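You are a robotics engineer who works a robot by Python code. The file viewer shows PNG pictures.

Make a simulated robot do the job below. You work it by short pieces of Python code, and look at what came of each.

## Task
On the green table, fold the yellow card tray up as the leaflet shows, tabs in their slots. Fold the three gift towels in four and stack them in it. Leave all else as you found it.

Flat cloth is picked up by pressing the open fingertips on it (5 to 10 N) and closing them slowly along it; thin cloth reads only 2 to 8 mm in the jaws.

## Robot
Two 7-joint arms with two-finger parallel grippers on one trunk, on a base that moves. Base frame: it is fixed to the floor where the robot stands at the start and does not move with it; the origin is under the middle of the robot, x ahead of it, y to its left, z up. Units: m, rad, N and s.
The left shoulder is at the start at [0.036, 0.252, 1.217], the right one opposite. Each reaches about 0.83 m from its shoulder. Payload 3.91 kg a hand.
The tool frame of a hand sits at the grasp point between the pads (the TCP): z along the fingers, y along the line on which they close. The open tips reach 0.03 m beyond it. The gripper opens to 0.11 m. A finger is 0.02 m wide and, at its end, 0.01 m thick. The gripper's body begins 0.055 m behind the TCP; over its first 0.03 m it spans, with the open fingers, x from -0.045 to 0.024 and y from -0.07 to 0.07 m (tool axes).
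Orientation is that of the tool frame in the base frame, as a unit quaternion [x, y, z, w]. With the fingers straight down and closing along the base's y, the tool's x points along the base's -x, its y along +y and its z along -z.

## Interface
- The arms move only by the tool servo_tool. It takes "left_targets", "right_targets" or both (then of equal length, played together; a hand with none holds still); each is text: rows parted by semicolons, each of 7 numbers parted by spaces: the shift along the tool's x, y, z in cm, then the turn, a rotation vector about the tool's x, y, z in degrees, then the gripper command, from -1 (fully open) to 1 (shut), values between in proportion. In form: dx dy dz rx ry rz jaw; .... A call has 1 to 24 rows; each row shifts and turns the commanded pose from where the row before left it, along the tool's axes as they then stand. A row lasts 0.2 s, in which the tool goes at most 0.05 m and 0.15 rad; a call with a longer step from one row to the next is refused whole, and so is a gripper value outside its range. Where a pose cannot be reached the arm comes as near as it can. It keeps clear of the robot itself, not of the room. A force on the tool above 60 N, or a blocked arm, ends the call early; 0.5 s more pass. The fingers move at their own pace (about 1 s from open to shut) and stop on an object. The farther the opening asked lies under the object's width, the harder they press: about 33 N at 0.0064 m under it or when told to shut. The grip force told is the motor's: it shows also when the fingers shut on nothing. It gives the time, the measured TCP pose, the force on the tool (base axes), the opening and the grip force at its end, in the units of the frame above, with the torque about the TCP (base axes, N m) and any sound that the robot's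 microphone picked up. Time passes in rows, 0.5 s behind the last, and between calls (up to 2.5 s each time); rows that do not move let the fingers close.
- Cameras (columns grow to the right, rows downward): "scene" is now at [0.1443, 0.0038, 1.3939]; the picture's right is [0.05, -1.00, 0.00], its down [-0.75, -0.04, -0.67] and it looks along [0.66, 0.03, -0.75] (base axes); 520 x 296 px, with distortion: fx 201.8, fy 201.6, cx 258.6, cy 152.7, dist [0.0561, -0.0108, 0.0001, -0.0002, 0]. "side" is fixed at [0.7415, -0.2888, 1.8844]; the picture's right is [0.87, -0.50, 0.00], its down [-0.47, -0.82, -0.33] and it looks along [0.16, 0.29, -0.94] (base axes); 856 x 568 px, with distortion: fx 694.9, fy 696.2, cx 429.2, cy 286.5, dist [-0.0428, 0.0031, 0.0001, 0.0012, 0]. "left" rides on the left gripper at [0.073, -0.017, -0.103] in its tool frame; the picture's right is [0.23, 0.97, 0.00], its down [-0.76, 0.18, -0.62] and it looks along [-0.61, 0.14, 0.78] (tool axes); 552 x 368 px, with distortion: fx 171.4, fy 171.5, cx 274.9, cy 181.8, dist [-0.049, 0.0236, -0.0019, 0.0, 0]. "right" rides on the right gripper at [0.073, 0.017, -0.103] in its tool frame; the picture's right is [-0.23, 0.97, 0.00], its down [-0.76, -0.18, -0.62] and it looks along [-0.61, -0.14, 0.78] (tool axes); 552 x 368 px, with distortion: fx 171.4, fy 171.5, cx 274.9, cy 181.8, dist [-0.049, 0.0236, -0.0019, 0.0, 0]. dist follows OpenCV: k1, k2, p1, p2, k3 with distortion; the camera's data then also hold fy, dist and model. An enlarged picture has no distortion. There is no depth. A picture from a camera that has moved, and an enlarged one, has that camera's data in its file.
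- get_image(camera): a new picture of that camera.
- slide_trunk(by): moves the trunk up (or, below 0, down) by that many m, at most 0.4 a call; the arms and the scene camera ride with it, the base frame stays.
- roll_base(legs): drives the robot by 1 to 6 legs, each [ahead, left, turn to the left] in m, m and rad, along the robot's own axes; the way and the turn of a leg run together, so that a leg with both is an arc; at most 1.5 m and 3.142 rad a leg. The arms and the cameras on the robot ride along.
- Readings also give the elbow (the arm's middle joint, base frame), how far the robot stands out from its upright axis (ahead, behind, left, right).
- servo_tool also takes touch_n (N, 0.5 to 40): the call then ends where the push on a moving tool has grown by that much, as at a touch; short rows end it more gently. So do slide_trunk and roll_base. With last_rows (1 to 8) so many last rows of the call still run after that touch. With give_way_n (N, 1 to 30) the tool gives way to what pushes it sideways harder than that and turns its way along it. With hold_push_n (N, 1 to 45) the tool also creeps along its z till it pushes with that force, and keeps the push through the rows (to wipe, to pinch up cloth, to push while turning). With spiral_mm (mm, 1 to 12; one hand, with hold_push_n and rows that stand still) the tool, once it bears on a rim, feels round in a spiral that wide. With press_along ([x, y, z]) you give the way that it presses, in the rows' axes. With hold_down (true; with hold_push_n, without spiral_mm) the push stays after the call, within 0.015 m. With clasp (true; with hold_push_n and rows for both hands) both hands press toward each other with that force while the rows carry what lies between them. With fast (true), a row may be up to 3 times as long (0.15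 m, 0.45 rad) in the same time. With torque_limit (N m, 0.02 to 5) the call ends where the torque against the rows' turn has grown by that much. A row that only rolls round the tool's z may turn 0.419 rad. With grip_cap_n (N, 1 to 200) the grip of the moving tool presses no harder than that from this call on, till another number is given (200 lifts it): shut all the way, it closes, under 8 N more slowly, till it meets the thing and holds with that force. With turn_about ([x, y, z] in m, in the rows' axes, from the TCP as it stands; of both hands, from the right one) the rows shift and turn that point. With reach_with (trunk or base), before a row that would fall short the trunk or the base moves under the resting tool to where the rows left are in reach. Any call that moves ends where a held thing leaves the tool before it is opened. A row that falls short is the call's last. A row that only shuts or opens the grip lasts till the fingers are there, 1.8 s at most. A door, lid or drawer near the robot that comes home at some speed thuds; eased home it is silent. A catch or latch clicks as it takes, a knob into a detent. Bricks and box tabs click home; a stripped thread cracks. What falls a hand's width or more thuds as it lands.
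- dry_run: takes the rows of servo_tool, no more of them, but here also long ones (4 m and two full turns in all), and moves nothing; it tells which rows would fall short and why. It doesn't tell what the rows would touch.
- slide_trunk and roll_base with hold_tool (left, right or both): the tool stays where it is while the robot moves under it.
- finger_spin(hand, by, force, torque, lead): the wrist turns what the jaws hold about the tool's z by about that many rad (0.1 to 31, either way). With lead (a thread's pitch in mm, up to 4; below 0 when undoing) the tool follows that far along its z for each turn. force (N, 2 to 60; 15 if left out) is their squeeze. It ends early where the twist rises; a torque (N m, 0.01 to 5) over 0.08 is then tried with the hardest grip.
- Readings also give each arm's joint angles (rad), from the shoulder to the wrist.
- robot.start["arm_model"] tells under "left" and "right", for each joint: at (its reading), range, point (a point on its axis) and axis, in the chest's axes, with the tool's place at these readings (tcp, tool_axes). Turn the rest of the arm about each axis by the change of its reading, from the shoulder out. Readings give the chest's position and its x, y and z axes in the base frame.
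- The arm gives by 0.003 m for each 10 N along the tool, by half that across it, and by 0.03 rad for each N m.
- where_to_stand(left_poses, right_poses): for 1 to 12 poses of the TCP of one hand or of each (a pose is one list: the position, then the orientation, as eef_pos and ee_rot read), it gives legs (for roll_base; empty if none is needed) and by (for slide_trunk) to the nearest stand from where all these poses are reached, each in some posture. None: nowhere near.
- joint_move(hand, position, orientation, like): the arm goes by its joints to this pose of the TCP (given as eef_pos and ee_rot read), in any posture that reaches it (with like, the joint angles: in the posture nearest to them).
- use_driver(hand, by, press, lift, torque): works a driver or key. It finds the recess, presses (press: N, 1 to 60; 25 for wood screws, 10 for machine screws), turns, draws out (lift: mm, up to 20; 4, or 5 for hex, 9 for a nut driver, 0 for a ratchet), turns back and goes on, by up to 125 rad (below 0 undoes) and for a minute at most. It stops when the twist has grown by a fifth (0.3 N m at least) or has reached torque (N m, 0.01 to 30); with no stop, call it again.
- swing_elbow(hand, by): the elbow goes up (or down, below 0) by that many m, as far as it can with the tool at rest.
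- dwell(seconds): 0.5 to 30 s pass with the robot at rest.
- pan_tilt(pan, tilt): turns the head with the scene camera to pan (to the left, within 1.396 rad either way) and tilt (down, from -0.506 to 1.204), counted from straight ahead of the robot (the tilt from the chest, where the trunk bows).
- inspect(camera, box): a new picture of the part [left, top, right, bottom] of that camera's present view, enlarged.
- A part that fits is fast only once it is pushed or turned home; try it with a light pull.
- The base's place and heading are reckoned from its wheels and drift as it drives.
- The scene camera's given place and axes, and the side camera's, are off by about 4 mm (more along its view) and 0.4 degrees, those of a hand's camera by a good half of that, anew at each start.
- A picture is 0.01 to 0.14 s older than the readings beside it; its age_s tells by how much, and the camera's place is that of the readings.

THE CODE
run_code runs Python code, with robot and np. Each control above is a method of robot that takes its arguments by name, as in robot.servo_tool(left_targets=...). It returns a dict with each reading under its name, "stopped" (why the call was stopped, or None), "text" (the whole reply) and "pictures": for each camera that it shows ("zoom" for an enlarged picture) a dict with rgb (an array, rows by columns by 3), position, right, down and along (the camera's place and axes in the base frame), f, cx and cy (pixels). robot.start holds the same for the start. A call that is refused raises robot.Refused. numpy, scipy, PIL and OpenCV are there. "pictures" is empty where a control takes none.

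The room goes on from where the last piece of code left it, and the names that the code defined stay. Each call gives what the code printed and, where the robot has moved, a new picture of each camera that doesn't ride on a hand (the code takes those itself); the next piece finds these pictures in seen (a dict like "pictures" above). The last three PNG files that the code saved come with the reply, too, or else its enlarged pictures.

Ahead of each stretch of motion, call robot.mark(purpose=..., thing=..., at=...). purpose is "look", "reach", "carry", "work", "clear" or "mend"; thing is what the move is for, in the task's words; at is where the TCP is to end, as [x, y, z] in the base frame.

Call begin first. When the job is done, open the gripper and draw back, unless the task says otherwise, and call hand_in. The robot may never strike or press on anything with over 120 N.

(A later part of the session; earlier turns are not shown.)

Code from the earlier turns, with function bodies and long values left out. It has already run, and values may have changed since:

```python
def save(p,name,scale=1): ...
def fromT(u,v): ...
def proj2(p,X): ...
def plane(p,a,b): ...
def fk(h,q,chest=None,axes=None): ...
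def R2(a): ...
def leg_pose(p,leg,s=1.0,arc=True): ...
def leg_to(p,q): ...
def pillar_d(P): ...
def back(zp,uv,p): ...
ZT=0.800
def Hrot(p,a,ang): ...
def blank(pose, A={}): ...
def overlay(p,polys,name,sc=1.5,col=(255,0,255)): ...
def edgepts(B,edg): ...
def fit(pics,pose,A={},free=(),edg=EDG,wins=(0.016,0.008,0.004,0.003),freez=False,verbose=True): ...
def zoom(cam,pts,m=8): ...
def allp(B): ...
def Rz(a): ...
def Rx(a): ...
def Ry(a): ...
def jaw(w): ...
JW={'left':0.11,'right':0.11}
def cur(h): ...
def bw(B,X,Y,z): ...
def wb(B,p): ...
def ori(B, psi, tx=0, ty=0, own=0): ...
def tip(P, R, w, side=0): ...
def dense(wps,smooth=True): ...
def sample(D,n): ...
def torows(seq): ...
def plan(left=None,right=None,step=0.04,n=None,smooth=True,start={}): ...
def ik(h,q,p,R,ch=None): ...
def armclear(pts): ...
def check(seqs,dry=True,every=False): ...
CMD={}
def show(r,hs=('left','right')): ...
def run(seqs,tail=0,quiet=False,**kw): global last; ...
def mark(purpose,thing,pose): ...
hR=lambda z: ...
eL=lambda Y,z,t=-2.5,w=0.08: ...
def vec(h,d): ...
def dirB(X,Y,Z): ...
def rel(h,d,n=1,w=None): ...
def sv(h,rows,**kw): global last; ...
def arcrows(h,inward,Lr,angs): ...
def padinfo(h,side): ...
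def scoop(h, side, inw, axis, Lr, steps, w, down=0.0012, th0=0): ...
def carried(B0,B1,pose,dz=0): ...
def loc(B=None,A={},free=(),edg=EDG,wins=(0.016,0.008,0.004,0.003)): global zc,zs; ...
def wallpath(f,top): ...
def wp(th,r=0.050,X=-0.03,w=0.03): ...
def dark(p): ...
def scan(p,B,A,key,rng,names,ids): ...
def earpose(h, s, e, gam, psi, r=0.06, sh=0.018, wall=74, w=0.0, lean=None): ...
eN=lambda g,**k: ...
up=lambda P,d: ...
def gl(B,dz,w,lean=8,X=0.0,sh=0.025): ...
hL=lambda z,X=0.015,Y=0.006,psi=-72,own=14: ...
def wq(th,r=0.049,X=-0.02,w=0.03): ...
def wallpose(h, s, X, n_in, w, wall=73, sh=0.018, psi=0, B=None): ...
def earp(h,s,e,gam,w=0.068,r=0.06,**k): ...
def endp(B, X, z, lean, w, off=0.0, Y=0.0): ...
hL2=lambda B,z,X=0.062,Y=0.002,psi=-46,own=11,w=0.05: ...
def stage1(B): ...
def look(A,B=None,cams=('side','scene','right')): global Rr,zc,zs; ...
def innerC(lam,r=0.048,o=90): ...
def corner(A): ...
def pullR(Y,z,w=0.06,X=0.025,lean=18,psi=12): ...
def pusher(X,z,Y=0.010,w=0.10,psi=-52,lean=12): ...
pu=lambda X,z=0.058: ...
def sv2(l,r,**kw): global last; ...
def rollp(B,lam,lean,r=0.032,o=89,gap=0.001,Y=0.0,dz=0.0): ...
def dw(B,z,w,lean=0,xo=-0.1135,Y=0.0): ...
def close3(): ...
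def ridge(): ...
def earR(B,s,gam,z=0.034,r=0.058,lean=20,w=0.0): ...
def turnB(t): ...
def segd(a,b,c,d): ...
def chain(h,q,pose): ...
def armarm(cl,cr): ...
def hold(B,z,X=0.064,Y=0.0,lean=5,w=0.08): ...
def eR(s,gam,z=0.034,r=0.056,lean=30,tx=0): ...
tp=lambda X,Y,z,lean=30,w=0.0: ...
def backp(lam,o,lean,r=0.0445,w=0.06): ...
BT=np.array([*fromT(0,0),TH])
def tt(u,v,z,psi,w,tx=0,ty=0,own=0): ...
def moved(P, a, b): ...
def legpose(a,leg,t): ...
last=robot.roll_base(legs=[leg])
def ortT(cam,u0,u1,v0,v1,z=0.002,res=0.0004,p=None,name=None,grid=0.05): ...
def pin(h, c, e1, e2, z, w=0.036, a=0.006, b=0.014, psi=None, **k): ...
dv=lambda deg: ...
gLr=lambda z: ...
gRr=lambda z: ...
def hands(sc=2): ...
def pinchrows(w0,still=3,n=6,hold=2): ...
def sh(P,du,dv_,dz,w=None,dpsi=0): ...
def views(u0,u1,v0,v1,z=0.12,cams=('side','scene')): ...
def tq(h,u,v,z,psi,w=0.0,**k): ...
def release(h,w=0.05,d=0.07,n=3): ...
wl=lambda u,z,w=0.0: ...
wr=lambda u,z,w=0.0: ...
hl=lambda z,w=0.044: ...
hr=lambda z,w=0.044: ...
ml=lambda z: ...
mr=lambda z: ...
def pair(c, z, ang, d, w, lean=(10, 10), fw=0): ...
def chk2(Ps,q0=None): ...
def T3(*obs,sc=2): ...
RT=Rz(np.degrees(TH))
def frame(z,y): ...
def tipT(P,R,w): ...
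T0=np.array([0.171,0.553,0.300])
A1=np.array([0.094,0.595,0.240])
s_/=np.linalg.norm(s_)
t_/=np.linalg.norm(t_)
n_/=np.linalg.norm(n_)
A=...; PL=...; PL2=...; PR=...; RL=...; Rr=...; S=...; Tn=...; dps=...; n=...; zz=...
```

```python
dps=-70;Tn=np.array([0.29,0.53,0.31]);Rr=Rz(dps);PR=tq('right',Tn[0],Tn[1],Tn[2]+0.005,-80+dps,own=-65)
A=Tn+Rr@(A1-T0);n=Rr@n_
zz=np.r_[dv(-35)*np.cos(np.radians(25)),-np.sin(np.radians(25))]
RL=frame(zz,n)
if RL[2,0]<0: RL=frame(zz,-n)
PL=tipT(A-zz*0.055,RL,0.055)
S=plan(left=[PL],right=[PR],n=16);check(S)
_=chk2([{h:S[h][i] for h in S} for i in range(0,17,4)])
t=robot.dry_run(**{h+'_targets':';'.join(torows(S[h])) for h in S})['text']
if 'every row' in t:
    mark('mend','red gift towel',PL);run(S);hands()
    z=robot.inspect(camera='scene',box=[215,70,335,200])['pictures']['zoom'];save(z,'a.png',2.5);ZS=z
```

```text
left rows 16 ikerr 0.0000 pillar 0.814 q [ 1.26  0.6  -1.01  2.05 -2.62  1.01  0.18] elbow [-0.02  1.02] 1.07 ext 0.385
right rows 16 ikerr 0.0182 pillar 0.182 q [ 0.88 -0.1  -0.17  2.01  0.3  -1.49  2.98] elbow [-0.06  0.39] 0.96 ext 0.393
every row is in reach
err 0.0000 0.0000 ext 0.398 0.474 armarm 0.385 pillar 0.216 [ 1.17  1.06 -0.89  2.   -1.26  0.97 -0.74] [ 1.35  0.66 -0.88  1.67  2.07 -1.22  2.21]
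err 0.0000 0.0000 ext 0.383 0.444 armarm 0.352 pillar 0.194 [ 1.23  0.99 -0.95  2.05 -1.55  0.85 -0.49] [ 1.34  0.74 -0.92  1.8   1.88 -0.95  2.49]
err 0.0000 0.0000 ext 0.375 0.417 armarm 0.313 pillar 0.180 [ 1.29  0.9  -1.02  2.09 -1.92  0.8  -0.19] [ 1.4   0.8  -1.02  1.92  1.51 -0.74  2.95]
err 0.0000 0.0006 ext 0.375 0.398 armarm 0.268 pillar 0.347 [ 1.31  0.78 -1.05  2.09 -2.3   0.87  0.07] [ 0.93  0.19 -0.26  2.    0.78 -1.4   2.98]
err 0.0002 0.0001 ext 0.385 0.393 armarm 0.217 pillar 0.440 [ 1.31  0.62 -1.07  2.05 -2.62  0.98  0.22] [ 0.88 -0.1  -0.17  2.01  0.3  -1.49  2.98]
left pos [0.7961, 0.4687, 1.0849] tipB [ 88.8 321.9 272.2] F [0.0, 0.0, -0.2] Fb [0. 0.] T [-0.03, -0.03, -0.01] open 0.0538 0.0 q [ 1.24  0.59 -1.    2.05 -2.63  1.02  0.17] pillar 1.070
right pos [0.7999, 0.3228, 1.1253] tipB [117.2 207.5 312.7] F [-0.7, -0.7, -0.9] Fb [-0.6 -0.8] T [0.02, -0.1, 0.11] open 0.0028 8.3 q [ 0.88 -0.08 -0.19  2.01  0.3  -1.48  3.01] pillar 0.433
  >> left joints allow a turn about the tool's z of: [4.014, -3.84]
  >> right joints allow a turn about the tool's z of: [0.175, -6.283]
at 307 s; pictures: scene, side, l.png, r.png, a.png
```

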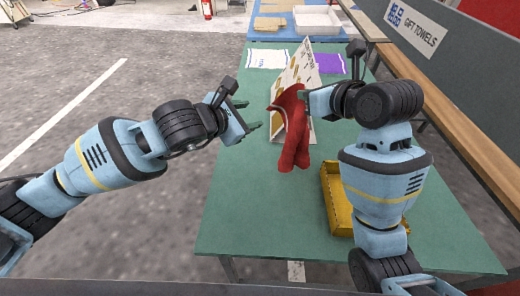

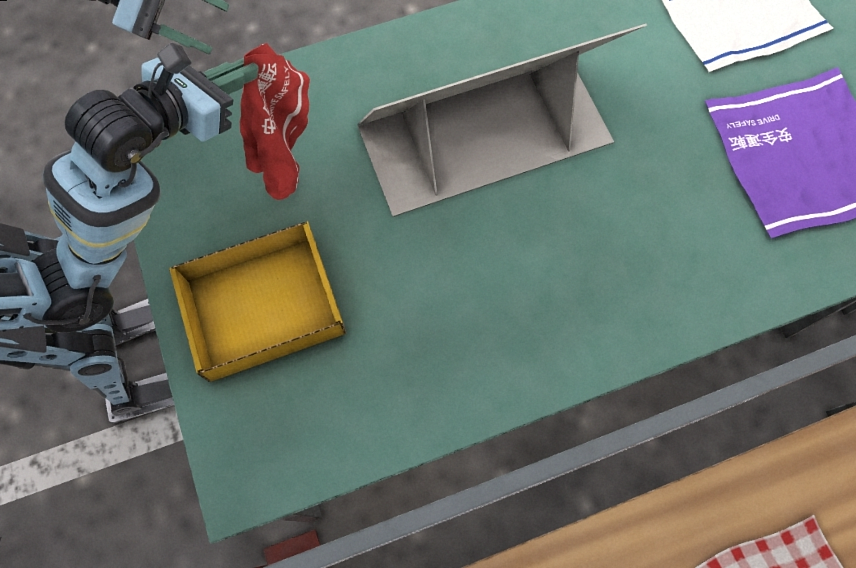

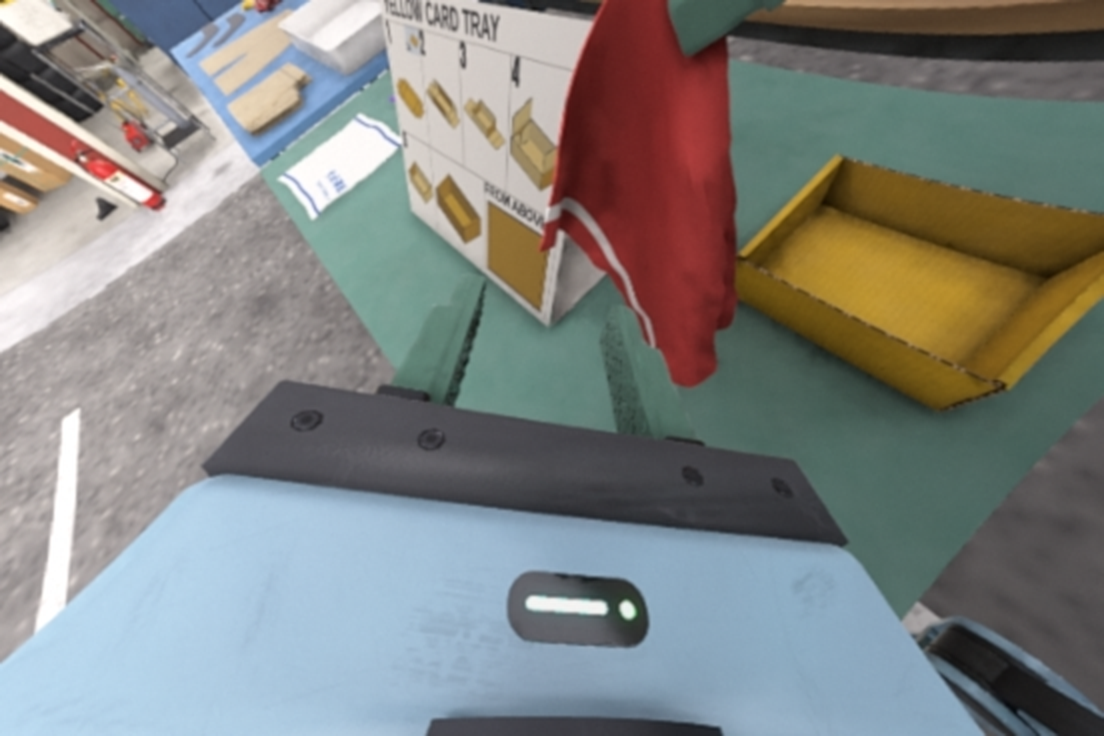

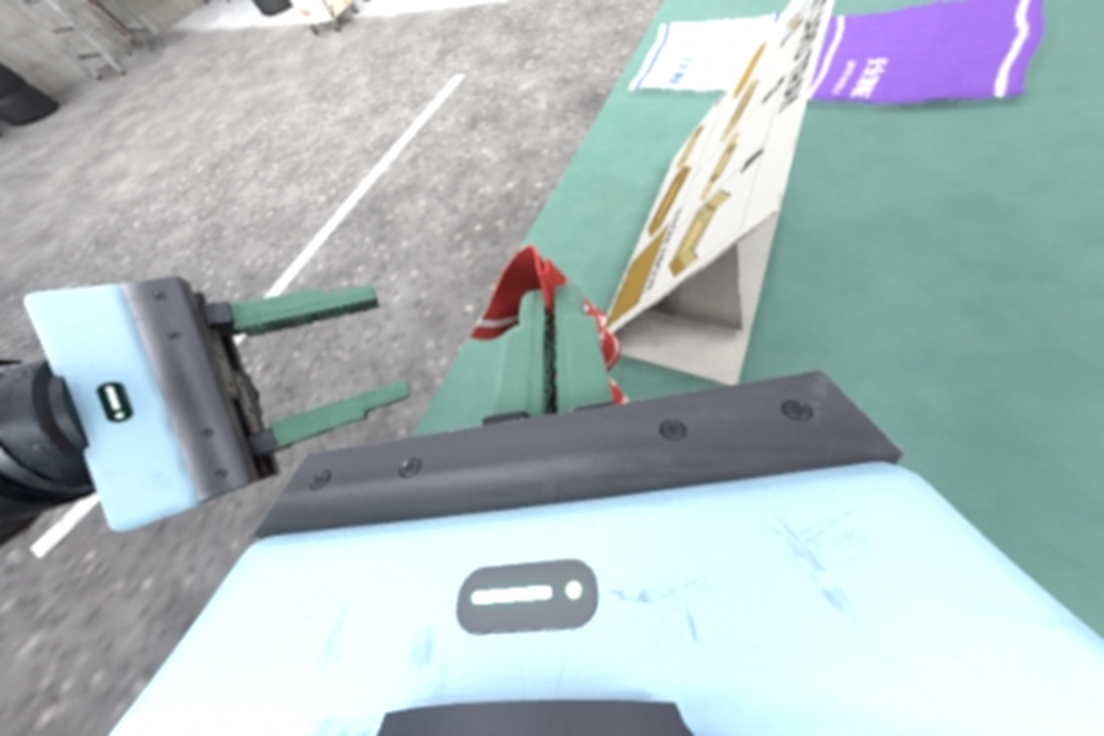

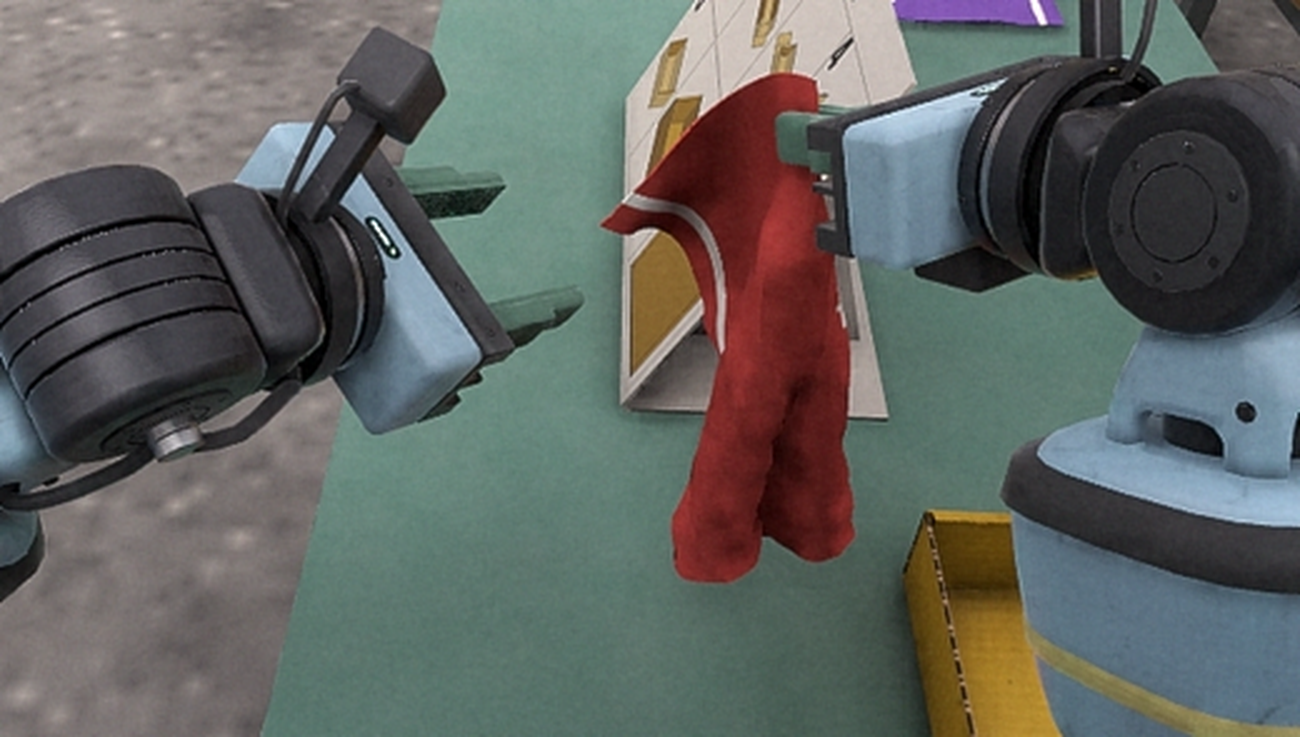

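```python
pl=robot.get_image(camera='left')['pictures']['left'];pr=robot.get_image(camera='right')['pictures']['right']
def hz(u,v,sc=2.5): return (ZS,(u+.5)/sc*2-.5,(v+.5)/sc*2-.5)
def inTool(h,pT): P=cur(h);return (P[1].T@(bw(BT,*pT)-P[0])*1000).round(1)
for nm,o in(('tip',(hz(601,225),(pl,543,250),(pr,472,337))),('stripe top',(hz(630,197),(pl,550,212),(pr,480,322))),('side apex',(hz(655,228),(pl,561,231))),('stripe low',(hz(722,345),(pl,640,315)))):
    x,e=T3(*o);print(nm,x,e,inTool('left',x))
print(A)
z=robot.inspect(camera='left',box=[240,70,320,150])['pictures']['zoom'];save(z,'a.png',2)
z=robot.inspect(camera='right',box=[220,110,320,210])['pictures']['zoom'];save(z,'b.png',2)
```

```text
tip [0.3001 0.6121 0.2514] [0.0035, 0.009, 0.0119] [ 4.6  3.3 84.3]
stripe top [0.3041 0.5995 0.2664] [0.0028, 0.0077, 0.0096] [24.2  1.4 87.4]
side apex [0.3375 0.5844 0.2263] [0.0011, 0.0011] [  2.6   6.1 137. ]
stripe low [0.2825 0.5624 0.1803] [0.0197, 0.0197] [-21.   76.6 126.8]
[0.3031 0.6167 0.25  ]
at 309 s; pictures: a.png, b.png
```

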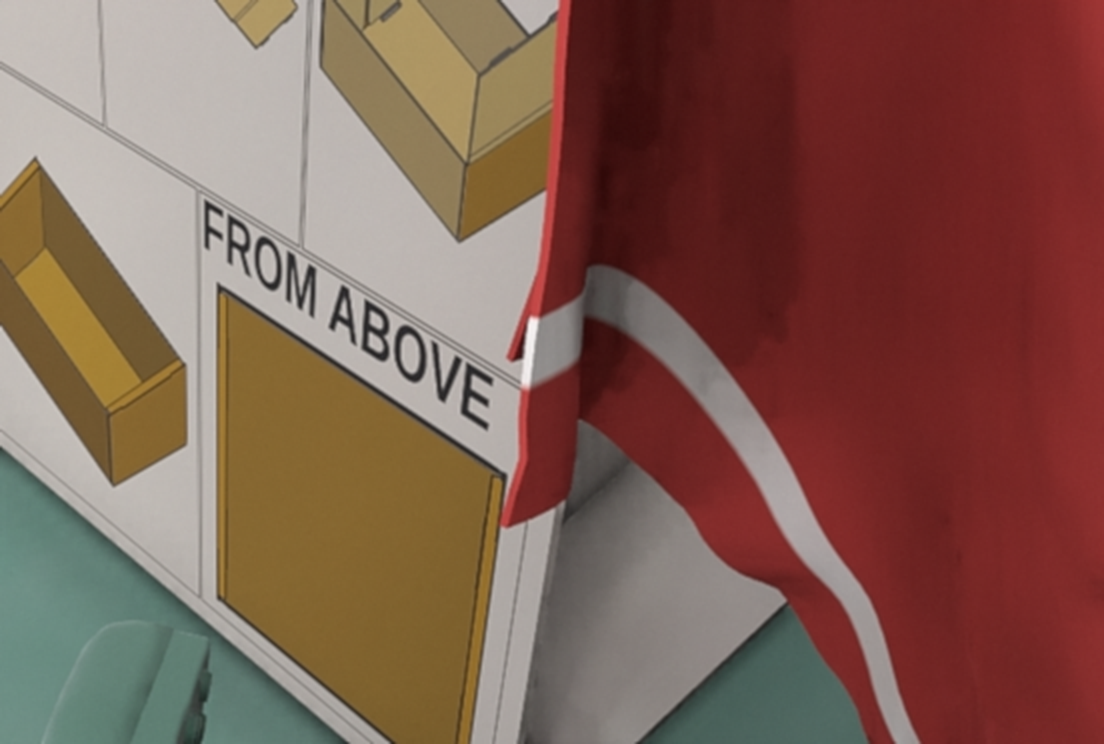

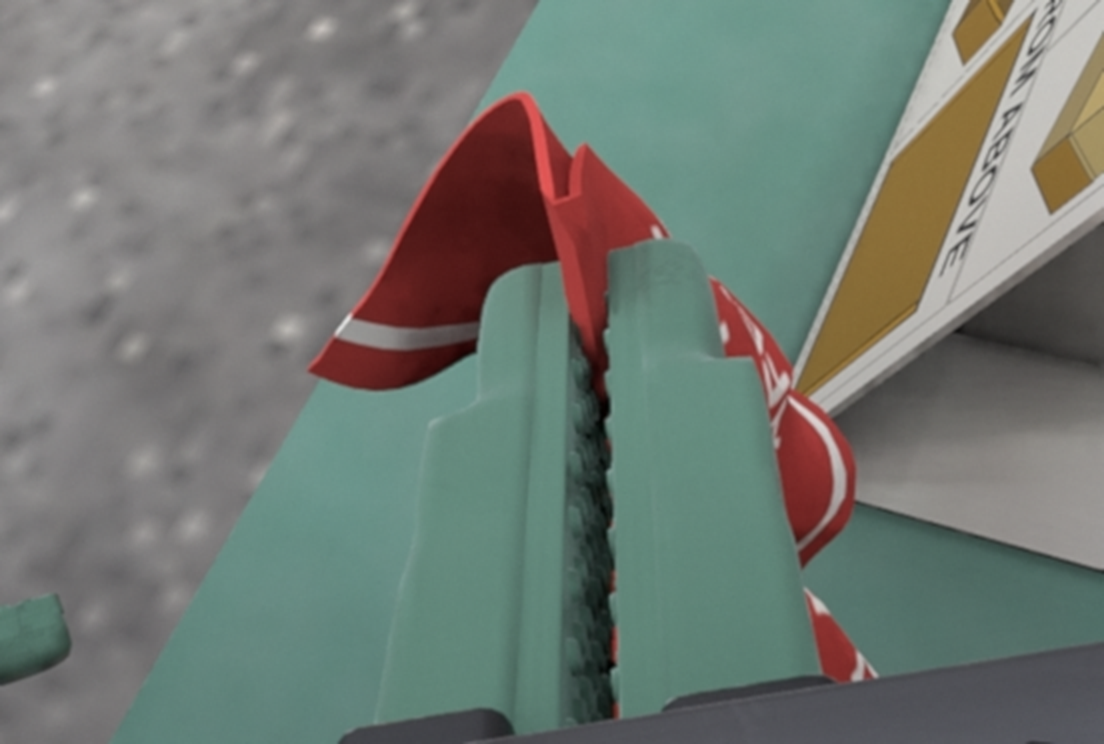

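```python
ZS=robot.inspect(camera='scene',box=[250,80,310,130])['pictures']['zoom'];save(ZS,'a.png',2)
ZL=robot.inspect(camera='left',box=[240,70,320,150])['pictures']['zoom'];save(ZL,'b.png',2)
ZR=robot.inspect(camera='right',box=[220,110,320,210])['pictures']['zoom'];save(ZR,'c.png',2)
```

```text
at 309 s; pictures: a.png, b.png, c.png
```

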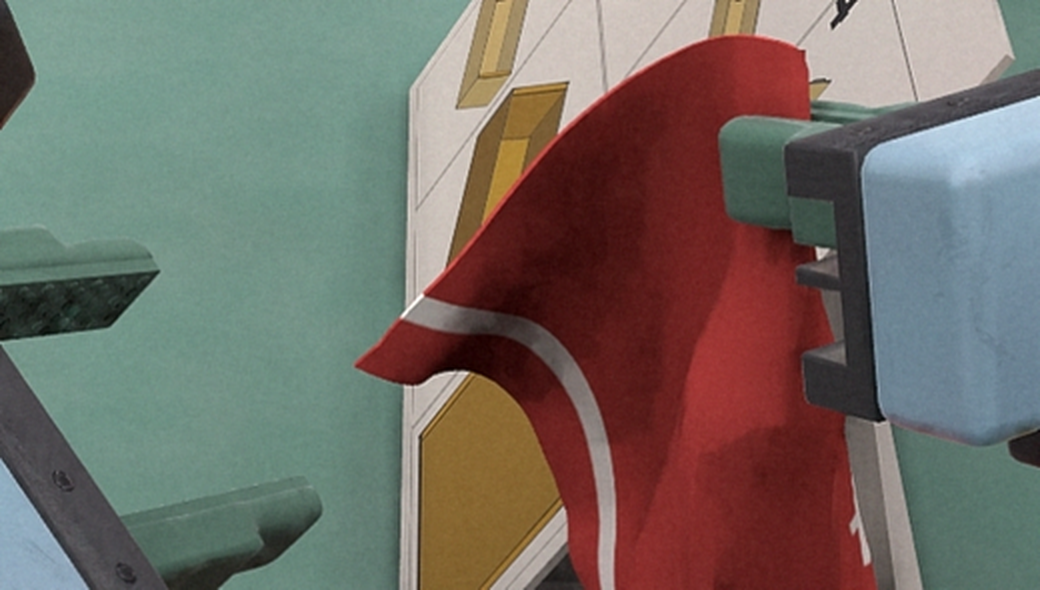

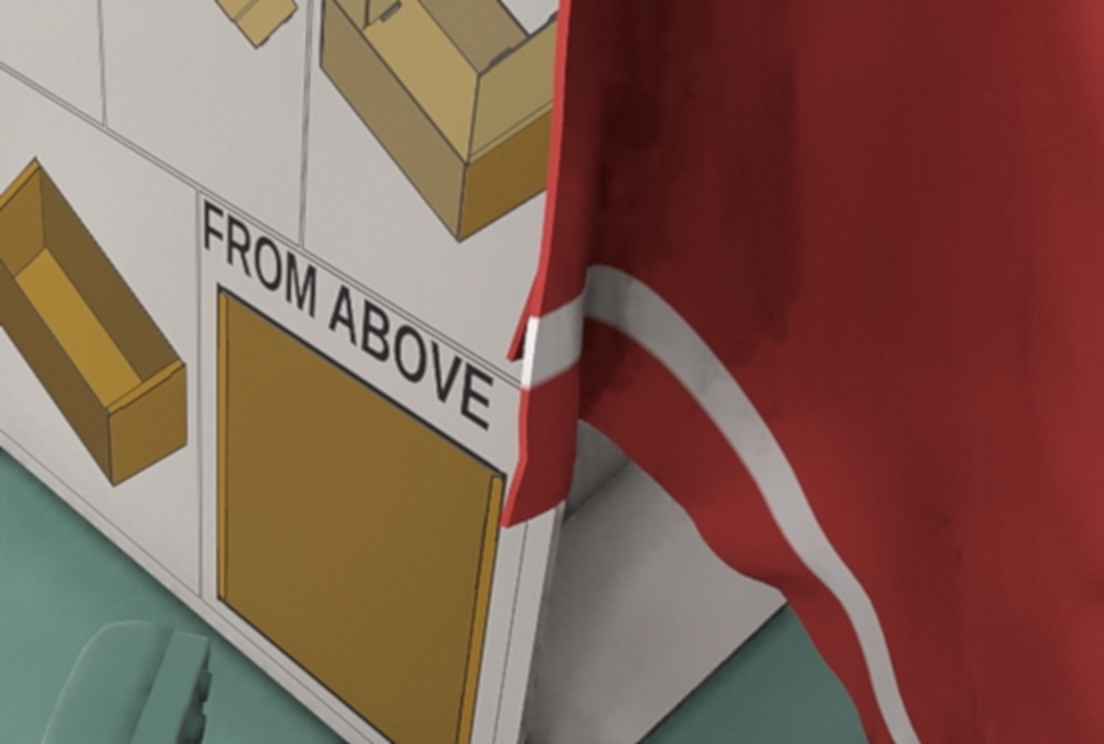

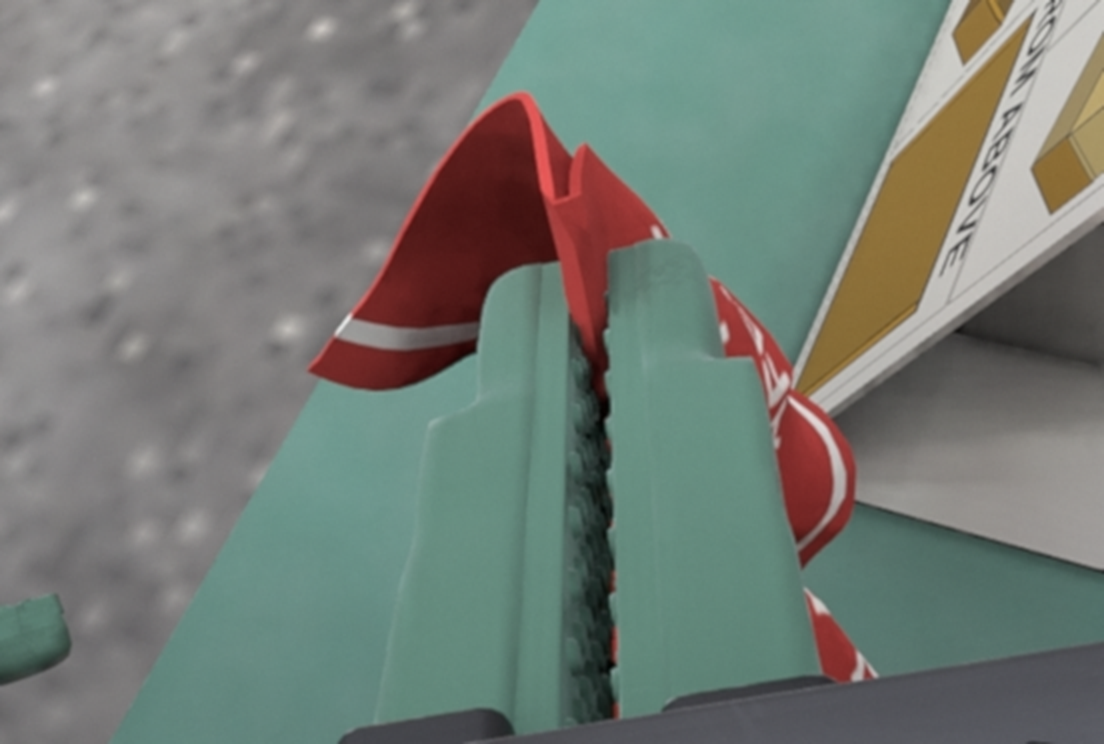

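```python
for o in(((ZS,357,366),(ZL,504,525),(ZR,310,371)),((ZS,357,366),(ZL,504,525)),((ZL,504,525),(ZR,310,371)),((ZS,357,366),(ZR,310,371)),((ZS,413,307),(ZL,528,352),(ZR,344,326))):
    x,e=T3(*o);print(x,e,inTool('left',x))
P=cur('left')
for sy in(-1,1):
  for sx in(-1,1):
    X=P[0]+P[1]@np.array([sx*0.01,sy*0.027,0.03]);print(sx,sy,(proj2(ZS,X[None])*2).round(),(proj2(pr,X[None])*2).round(),(proj2(pl,X[None])*2).round())
```

```text
[0.306  0.612  0.2473] [0.0003, 0.0024, 0.0023] [ 1.5  1.3 90.5]
[0.311  0.6115 0.2442] [0.0007, 0.0007] [-0.5 -0.4 95.8]
[0.306  0.6122 0.2472] [0.0024, 0.0024] [ 1.3  1.2 90.4]
[0.3042 0.6112 0.2477] [0.0009, 0.0009] [ 2.3  2.8 89.4]
[0.3096 0.5994 0.2623] [0.0003, 0.0025, 0.0022] [21.1 -0.4 93.3]
-1 -1 [[107. 322.]] [[372. 304.]] [[487. 315.]]
1 -1 [[161. 262.]] [[369. 294.]] [[492. 274.]]
-1 1 [[243. 517.]] [[399. 380.]] [[602. 338.]]
1 1 [[300. 461.]] [[399. 376.]] [[617. 301.]]
at 309 s; pictures: none, as the robot has not moved
```

```python
P=cur('left');G=(P[0]+P[1]@np.array([0.011,0.003,0.084]),P[1],0.036)
mark('mend','red gift towel',G)
S=plan(left=[G],n=4);rows=torows(S['left'])+['0 0 0 0 0 0 1']
last=robot.servo_tool(left_targets=';'.join(rows));JW['left']=0;CMD['left']=(G[0],G[1],0);show(last)
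hands();ZS=robot.inspect(camera='scene',box=[235,70,325,180])['pictures']['zoom'];save(ZS,'a.png',2.5)
```

```text
left pos [0.8472, 0.4076, 1.0567] tipB [149.  269.8 243.9] F [0.0, 0.2, -0.2] Fb [-0.   0.2] T [-0.05, -0.03, -0.02] open 0.0019 33.3 q [ 1.29  0.39 -1.06  1.73 -2.67  0.89  0.11] pillar 1.009
right pos [0.7999, 0.323, 1.1252] tipB [117.2 207.8 312.5] F [-0.4, -0.7, -1.1] Fb [-0.3 -0.8] T [0.03, -0.11, 0.11] open 0.0028 8.1 q [ 0.88 -0.08 -0.19  2.01  0.31 -1.48  3.01] pillar 0.433
  >> left joints allow a turn about the tool's z of: [4.189, -3.665]
at 311 s; pictures: scene, side, l.png, r.png, a.png
```

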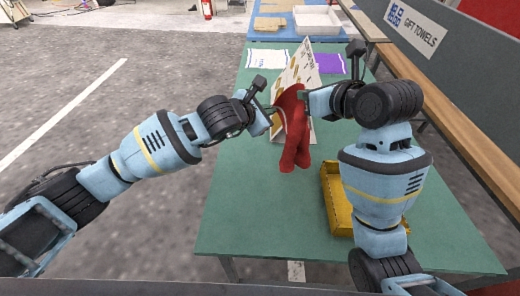

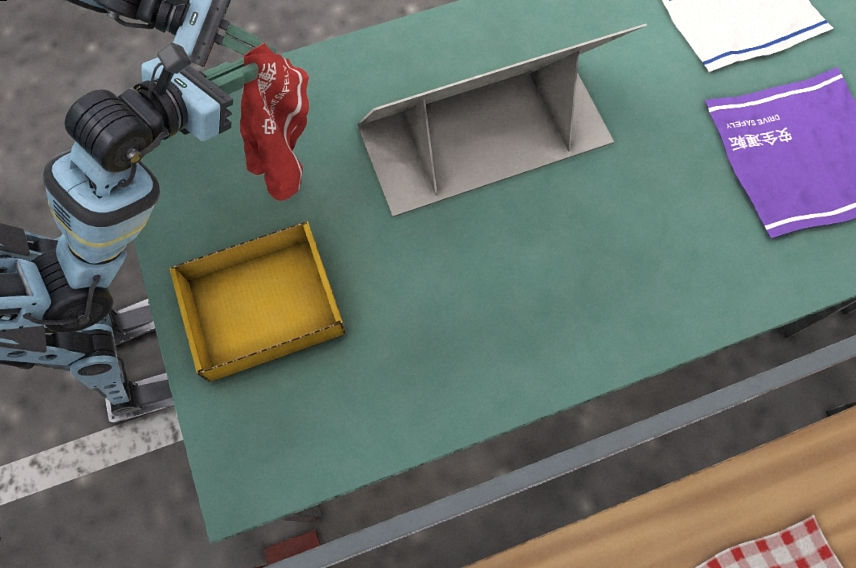

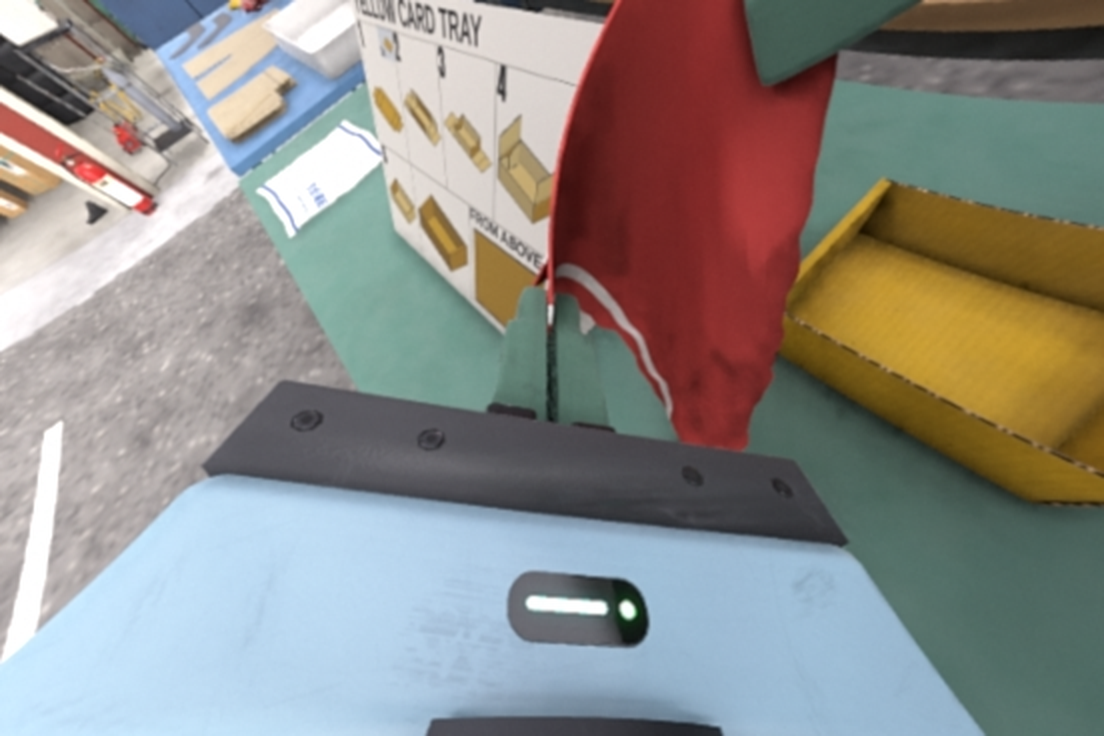

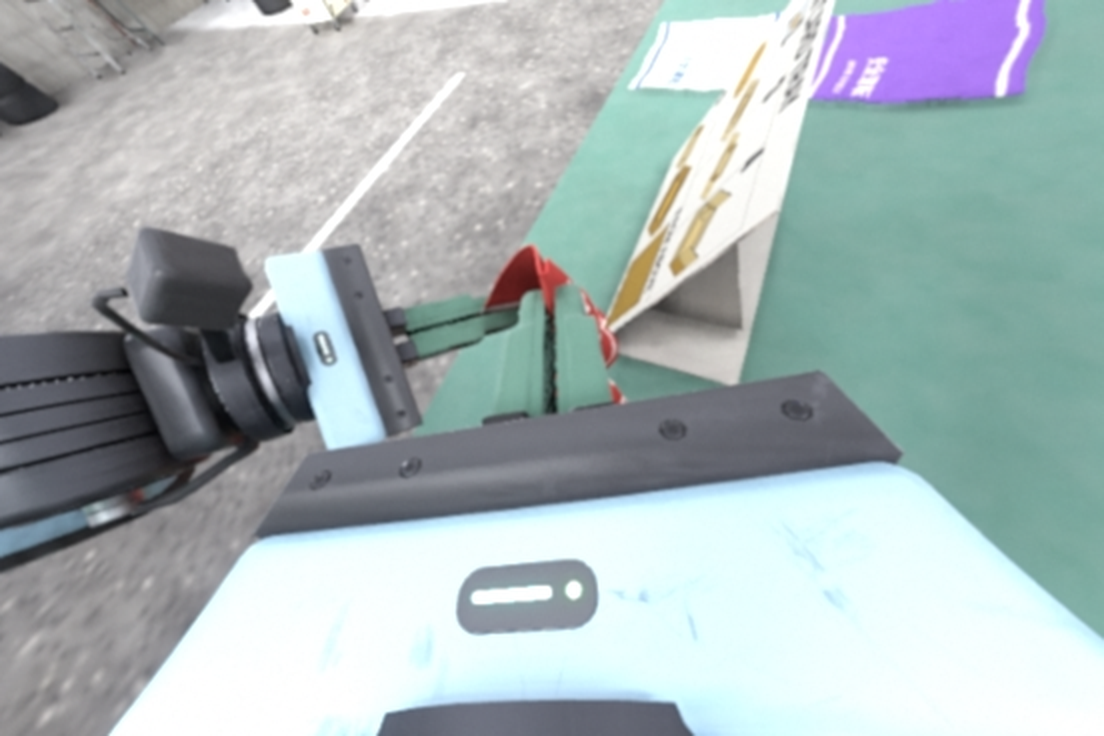

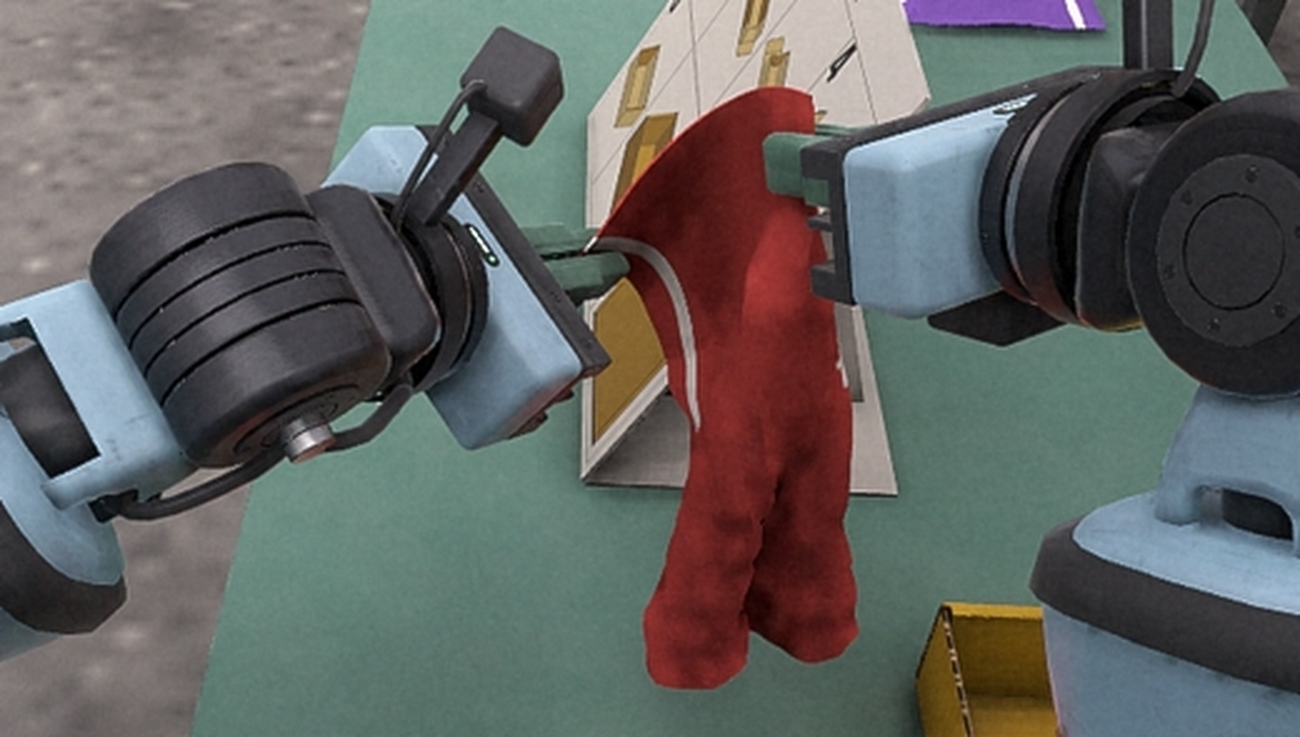

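```python
def gpts(h,P):
    s=-1 if h=='left' else 1;w=P[2]/2+0.012
    L=[[x,y,z] for x in(-0.045,-0.01,0.024) for y in np.linspace(-0.07,0.07,7) for z in(-0.055,-0.085,-0.115)]
    L+=[[0.073+a,s*0.017+b,-0.103+c] for a in(-0.03,0,0.022) for b in(-0.022,0.022) for c in(-0.03,0.015)]
    L+=[[0.05*np.cos(a),0.05*np.sin(a),z] for a in np.arange(8)*np.pi/4 for z in(-0.14,-0.17,-0.2,-0.23,-0.26)]
    L+=[[x,y,z] for x in(-0.01,0.01) for y in(-w,w) for z in(0.03,0,-0.03)]
    return P[0]+np.array(L)@P[1].T
def gclear(S):
    from scipy.spatial.distance import cdist
    n=len(next(iter(S.values())));g=lambda h,i:S[h][i] if h in S else cur(h)
    d=[cdist(gpts('left',g('left',i)),gpts('right',g('right',i))).min() for i in range(n)]
    z=[min(gpts(h,g(h,i))[:-12,2].min() for h in S)-ZT for i in range(n)]
    print('hand-hand min %.3f at %d; lowest body %.3f'%(min(d),np.argmin(d),min(z)))
def tipd(S): return np.array([np.linalg.norm(a[0]+a[1][:,2]*0.03-b[0]-b[1][:,2]*0.03) for a,b in zip(S['left'],S['right'])]).round(3)
def tipof(P): return wb(BT,P[0]+P[1][:,2]*0.03).round(4)
L1=tq('left',0.245,0.625,0.42,90,ty=-50)
R1=tq('right',0.235,0.545,0.335,-110,own=-65)
S=plan(left=[L1],right=[R1],n=10);check(S);gclear(S);print(tipd(S))
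R2_=tq('right',0.20,0.44,0.26,-90,0.06,own=-65)
S2=plan(left=[sh(L1,-0.025,0.02,0.02)],right=[(R1[0]-R1[1][:,2]*0.035,R1[1],0.05),R2_],start={'left':L1,'right':(R1[0],R1[1],0.04)},n=6);gclear(S2)
_=chk2([{h:S[h][i] for h in S} for i in range(0,11,2)]+[{h:S2[h][i] for h in S} for i in range(0,7,2)])
```

```text
left rows 10 ikerr 0.0000 pillar 0.677 q [ 1.93  0.25 -1.2   1.82 -2.32  1.83 -0.26] elbow [0.06 0.91] 1.25 ext 0.442
right rows 10 ikerr 0.0000 pillar 0.391 q [ 1.01  0.04 -0.04  1.84  1.07 -1.71  2.61] elbow [-0.03  0.34] 0.99 ext 0.435
every row is in reach
hand-hand min 0.047 at 1; lowest body 0.213
[0.098 0.088 0.079 0.074 0.071 0.072 0.077 0.085 0.095 0.107 0.12 ]
hand-hand min 0.077 at 0; lowest body 0.252
err 0.0000 0.0001 ext 0.462 0.394 armarm 0.177 pillar 0.440 [ 1.29  0.4  -1.06  1.73 -2.67  0.89  0.11] [ 0.87 -0.1  -0.17  2.01  0.3  -1.49  2.98]
err 0.0000 0.0000 ext 0.445 0.396 armarm 0.168 pillar 0.428 [ 1.42  0.4  -1.1   1.8  -2.61  1.12  0.06] [ 0.89 -0.07 -0.13  2.    0.47 -1.53  2.9 ]
err 0.0000 0.0000 ext 0.435 0.401 armarm 0.167 pillar 0.418 [ 1.55  0.37 -1.13  1.84 -2.54  1.33 -0.01] [ 0.91 -0.04 -0.09  1.98  0.63 -1.57  2.82]
err 0.0000 0.0000 ext 0.432 0.410 armarm 0.173 pillar 0.409 [ 1.68  0.34 -1.16  1.86 -2.46  1.51 -0.08] [ 0.94 -0.02 -0.06  1.95  0.79 -1.62  2.74]
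err 0.0000 0.0000 ext 0.435 0.422 armarm 0.185 pillar 0.403 [ 1.81  0.29 -1.18  1.84 -2.39  1.68 -0.17] [ 0.97 -0.   -0.04  1.9   0.93 -1.67  2.67]
err 0.0000 0.0000 ext 0.442 0.435 armarm 0.202 pillar 0.398 [ 1.93  0.25 -1.2   1.82 -2.32  1.83 -0.26] [ 1.01  0.01 -0.02  1.84  1.05 -1.73  2.6 ]
err 0.0000 0.0000 ext 0.442 0.435 armarm 0.202 pillar 0.398 [ 1.93  0.25 -1.2   1.82 -2.32  1.83 -0.26] [ 1.01  0.01 -0.02  1.84  1.05 -1.73  2.6 ]
err 0.0000 0.0000 ext 0.434 0.434 armarm 0.246 pillar 0.369 [ 1.94  0.26 -1.18  1.85 -2.3   1.85 -0.25] [ 1.03  0.08  0.07  1.85  1.2  -1.84  2.58]
err 0.0000 0.0001 ext 0.426 0.459 armarm 0.307 pillar 0.337 [ 1.95  0.28 -1.17  1.88 -2.28  1.87 -0.25] [ 0.99  0.15  0.13  1.74  1.36 -1.92  2.39]
err 0.0000 0.0001 ext 0.419 0.486 armarm 0.365 pillar 0.319 [ 1.95  0.29 -1.15  1.91 -2.26  1.9  -0.24] [ 0.93  0.2   0.14  1.61  1.42 -1.97  2.19]
at 311 s; pictures: scene, side
```

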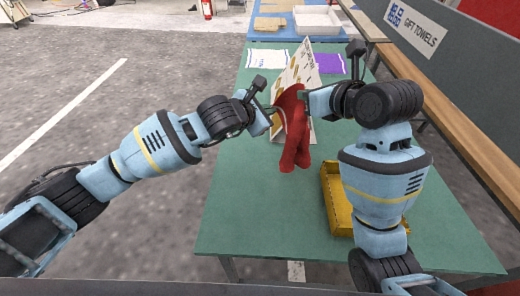

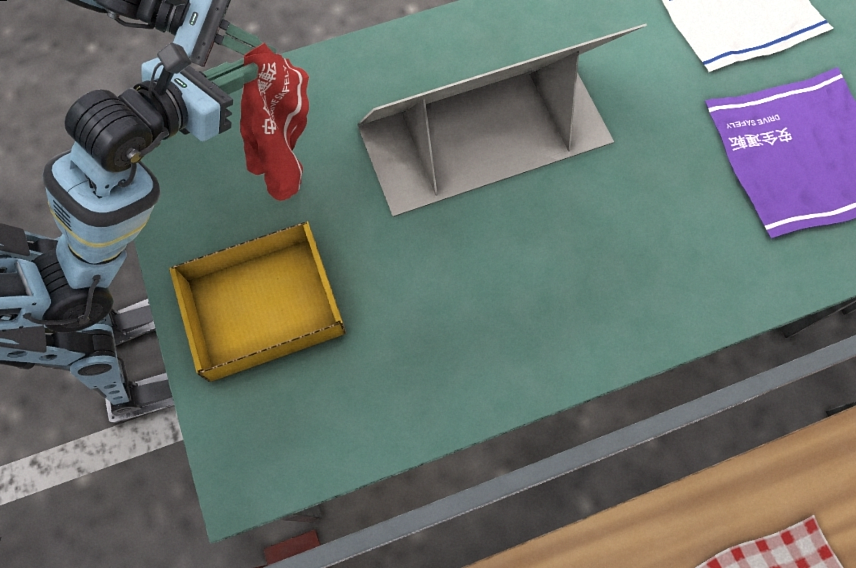

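```python
R1=tq('right',0.24,0.555,0.355,-110,own=-65)
S=plan(left=[L1],right=[R1],n=10);gclear(S);print(tipd(S))
R2_=tq('right',0.20,0.45,0.24,-90,0.06,own=-60)
S2=plan(left=[sh(L1,-0.025,0.025,0.015)],right=[(R1[0]-R1[1][:,2]*0.04,R1[1],0.05),R2_],start={'left':L1,'right':(R1[0],R1[1],0.04)},n=7);gclear(S2)
SS={'left':S['left']+[L1]+S2['left'][1:],'right':S['right']+[(R1[0],R1[1],0.035)]+S2['right'][1:]}
t=robot.dry_run(**{h+'_targets':';'.join(torows(SS[h])) for h in SS})['text'];print(t)
if 'every row' in t:
    mark('mend','red gift towel',SS['left'][-1]);run(SS);hands()
    ZS=robot.inspect(camera='scene',box=[205,60,325,215])['pictures']['zoom'];save(ZS,'a.png',2.5)
```

```text
hand-hand min 0.044 at 6; lowest body 0.213
[0.098 0.088 0.079 0.073 0.068 0.066 0.068 0.072 0.079 0.088 0.099]
hand-hand min 0.063 at 0; lowest body 0.241
every row is in reach
left pos [0.7519, 0.4652, 1.2557] tipB [ 46.4 326.7 436.5] F [-0.3, -0.2, -0.7] Fb [-0.3 -0.2] T [-0.02, -0.05, 0.07] open 0.0019 33.5 q [ 2.07  0.36 -1.29  1.93 -2.15  1.78 -0.15] pillar 0.996
right pos [0.7196, 0.2418, 1.0504] tipB [ 27.6 127.2 235.6] F [0.0, -0.6, 0.3] Fb [ 0.1 -0.6] T [-0.05, 0.03, 0.04] open 0.0587 0.1 q [ 0.93  0.44 -0.16  1.63  1.58 -1.7   2.2 ] pillar 0.265
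  >> left joints allow a turn about the tool's z of: [2.967, -3.316]
  >> right joints allow a turn about the tool's z of: [0.698, -5.061]
at 316 s; pictures: scene, side, l.png, r.png, a.png
```

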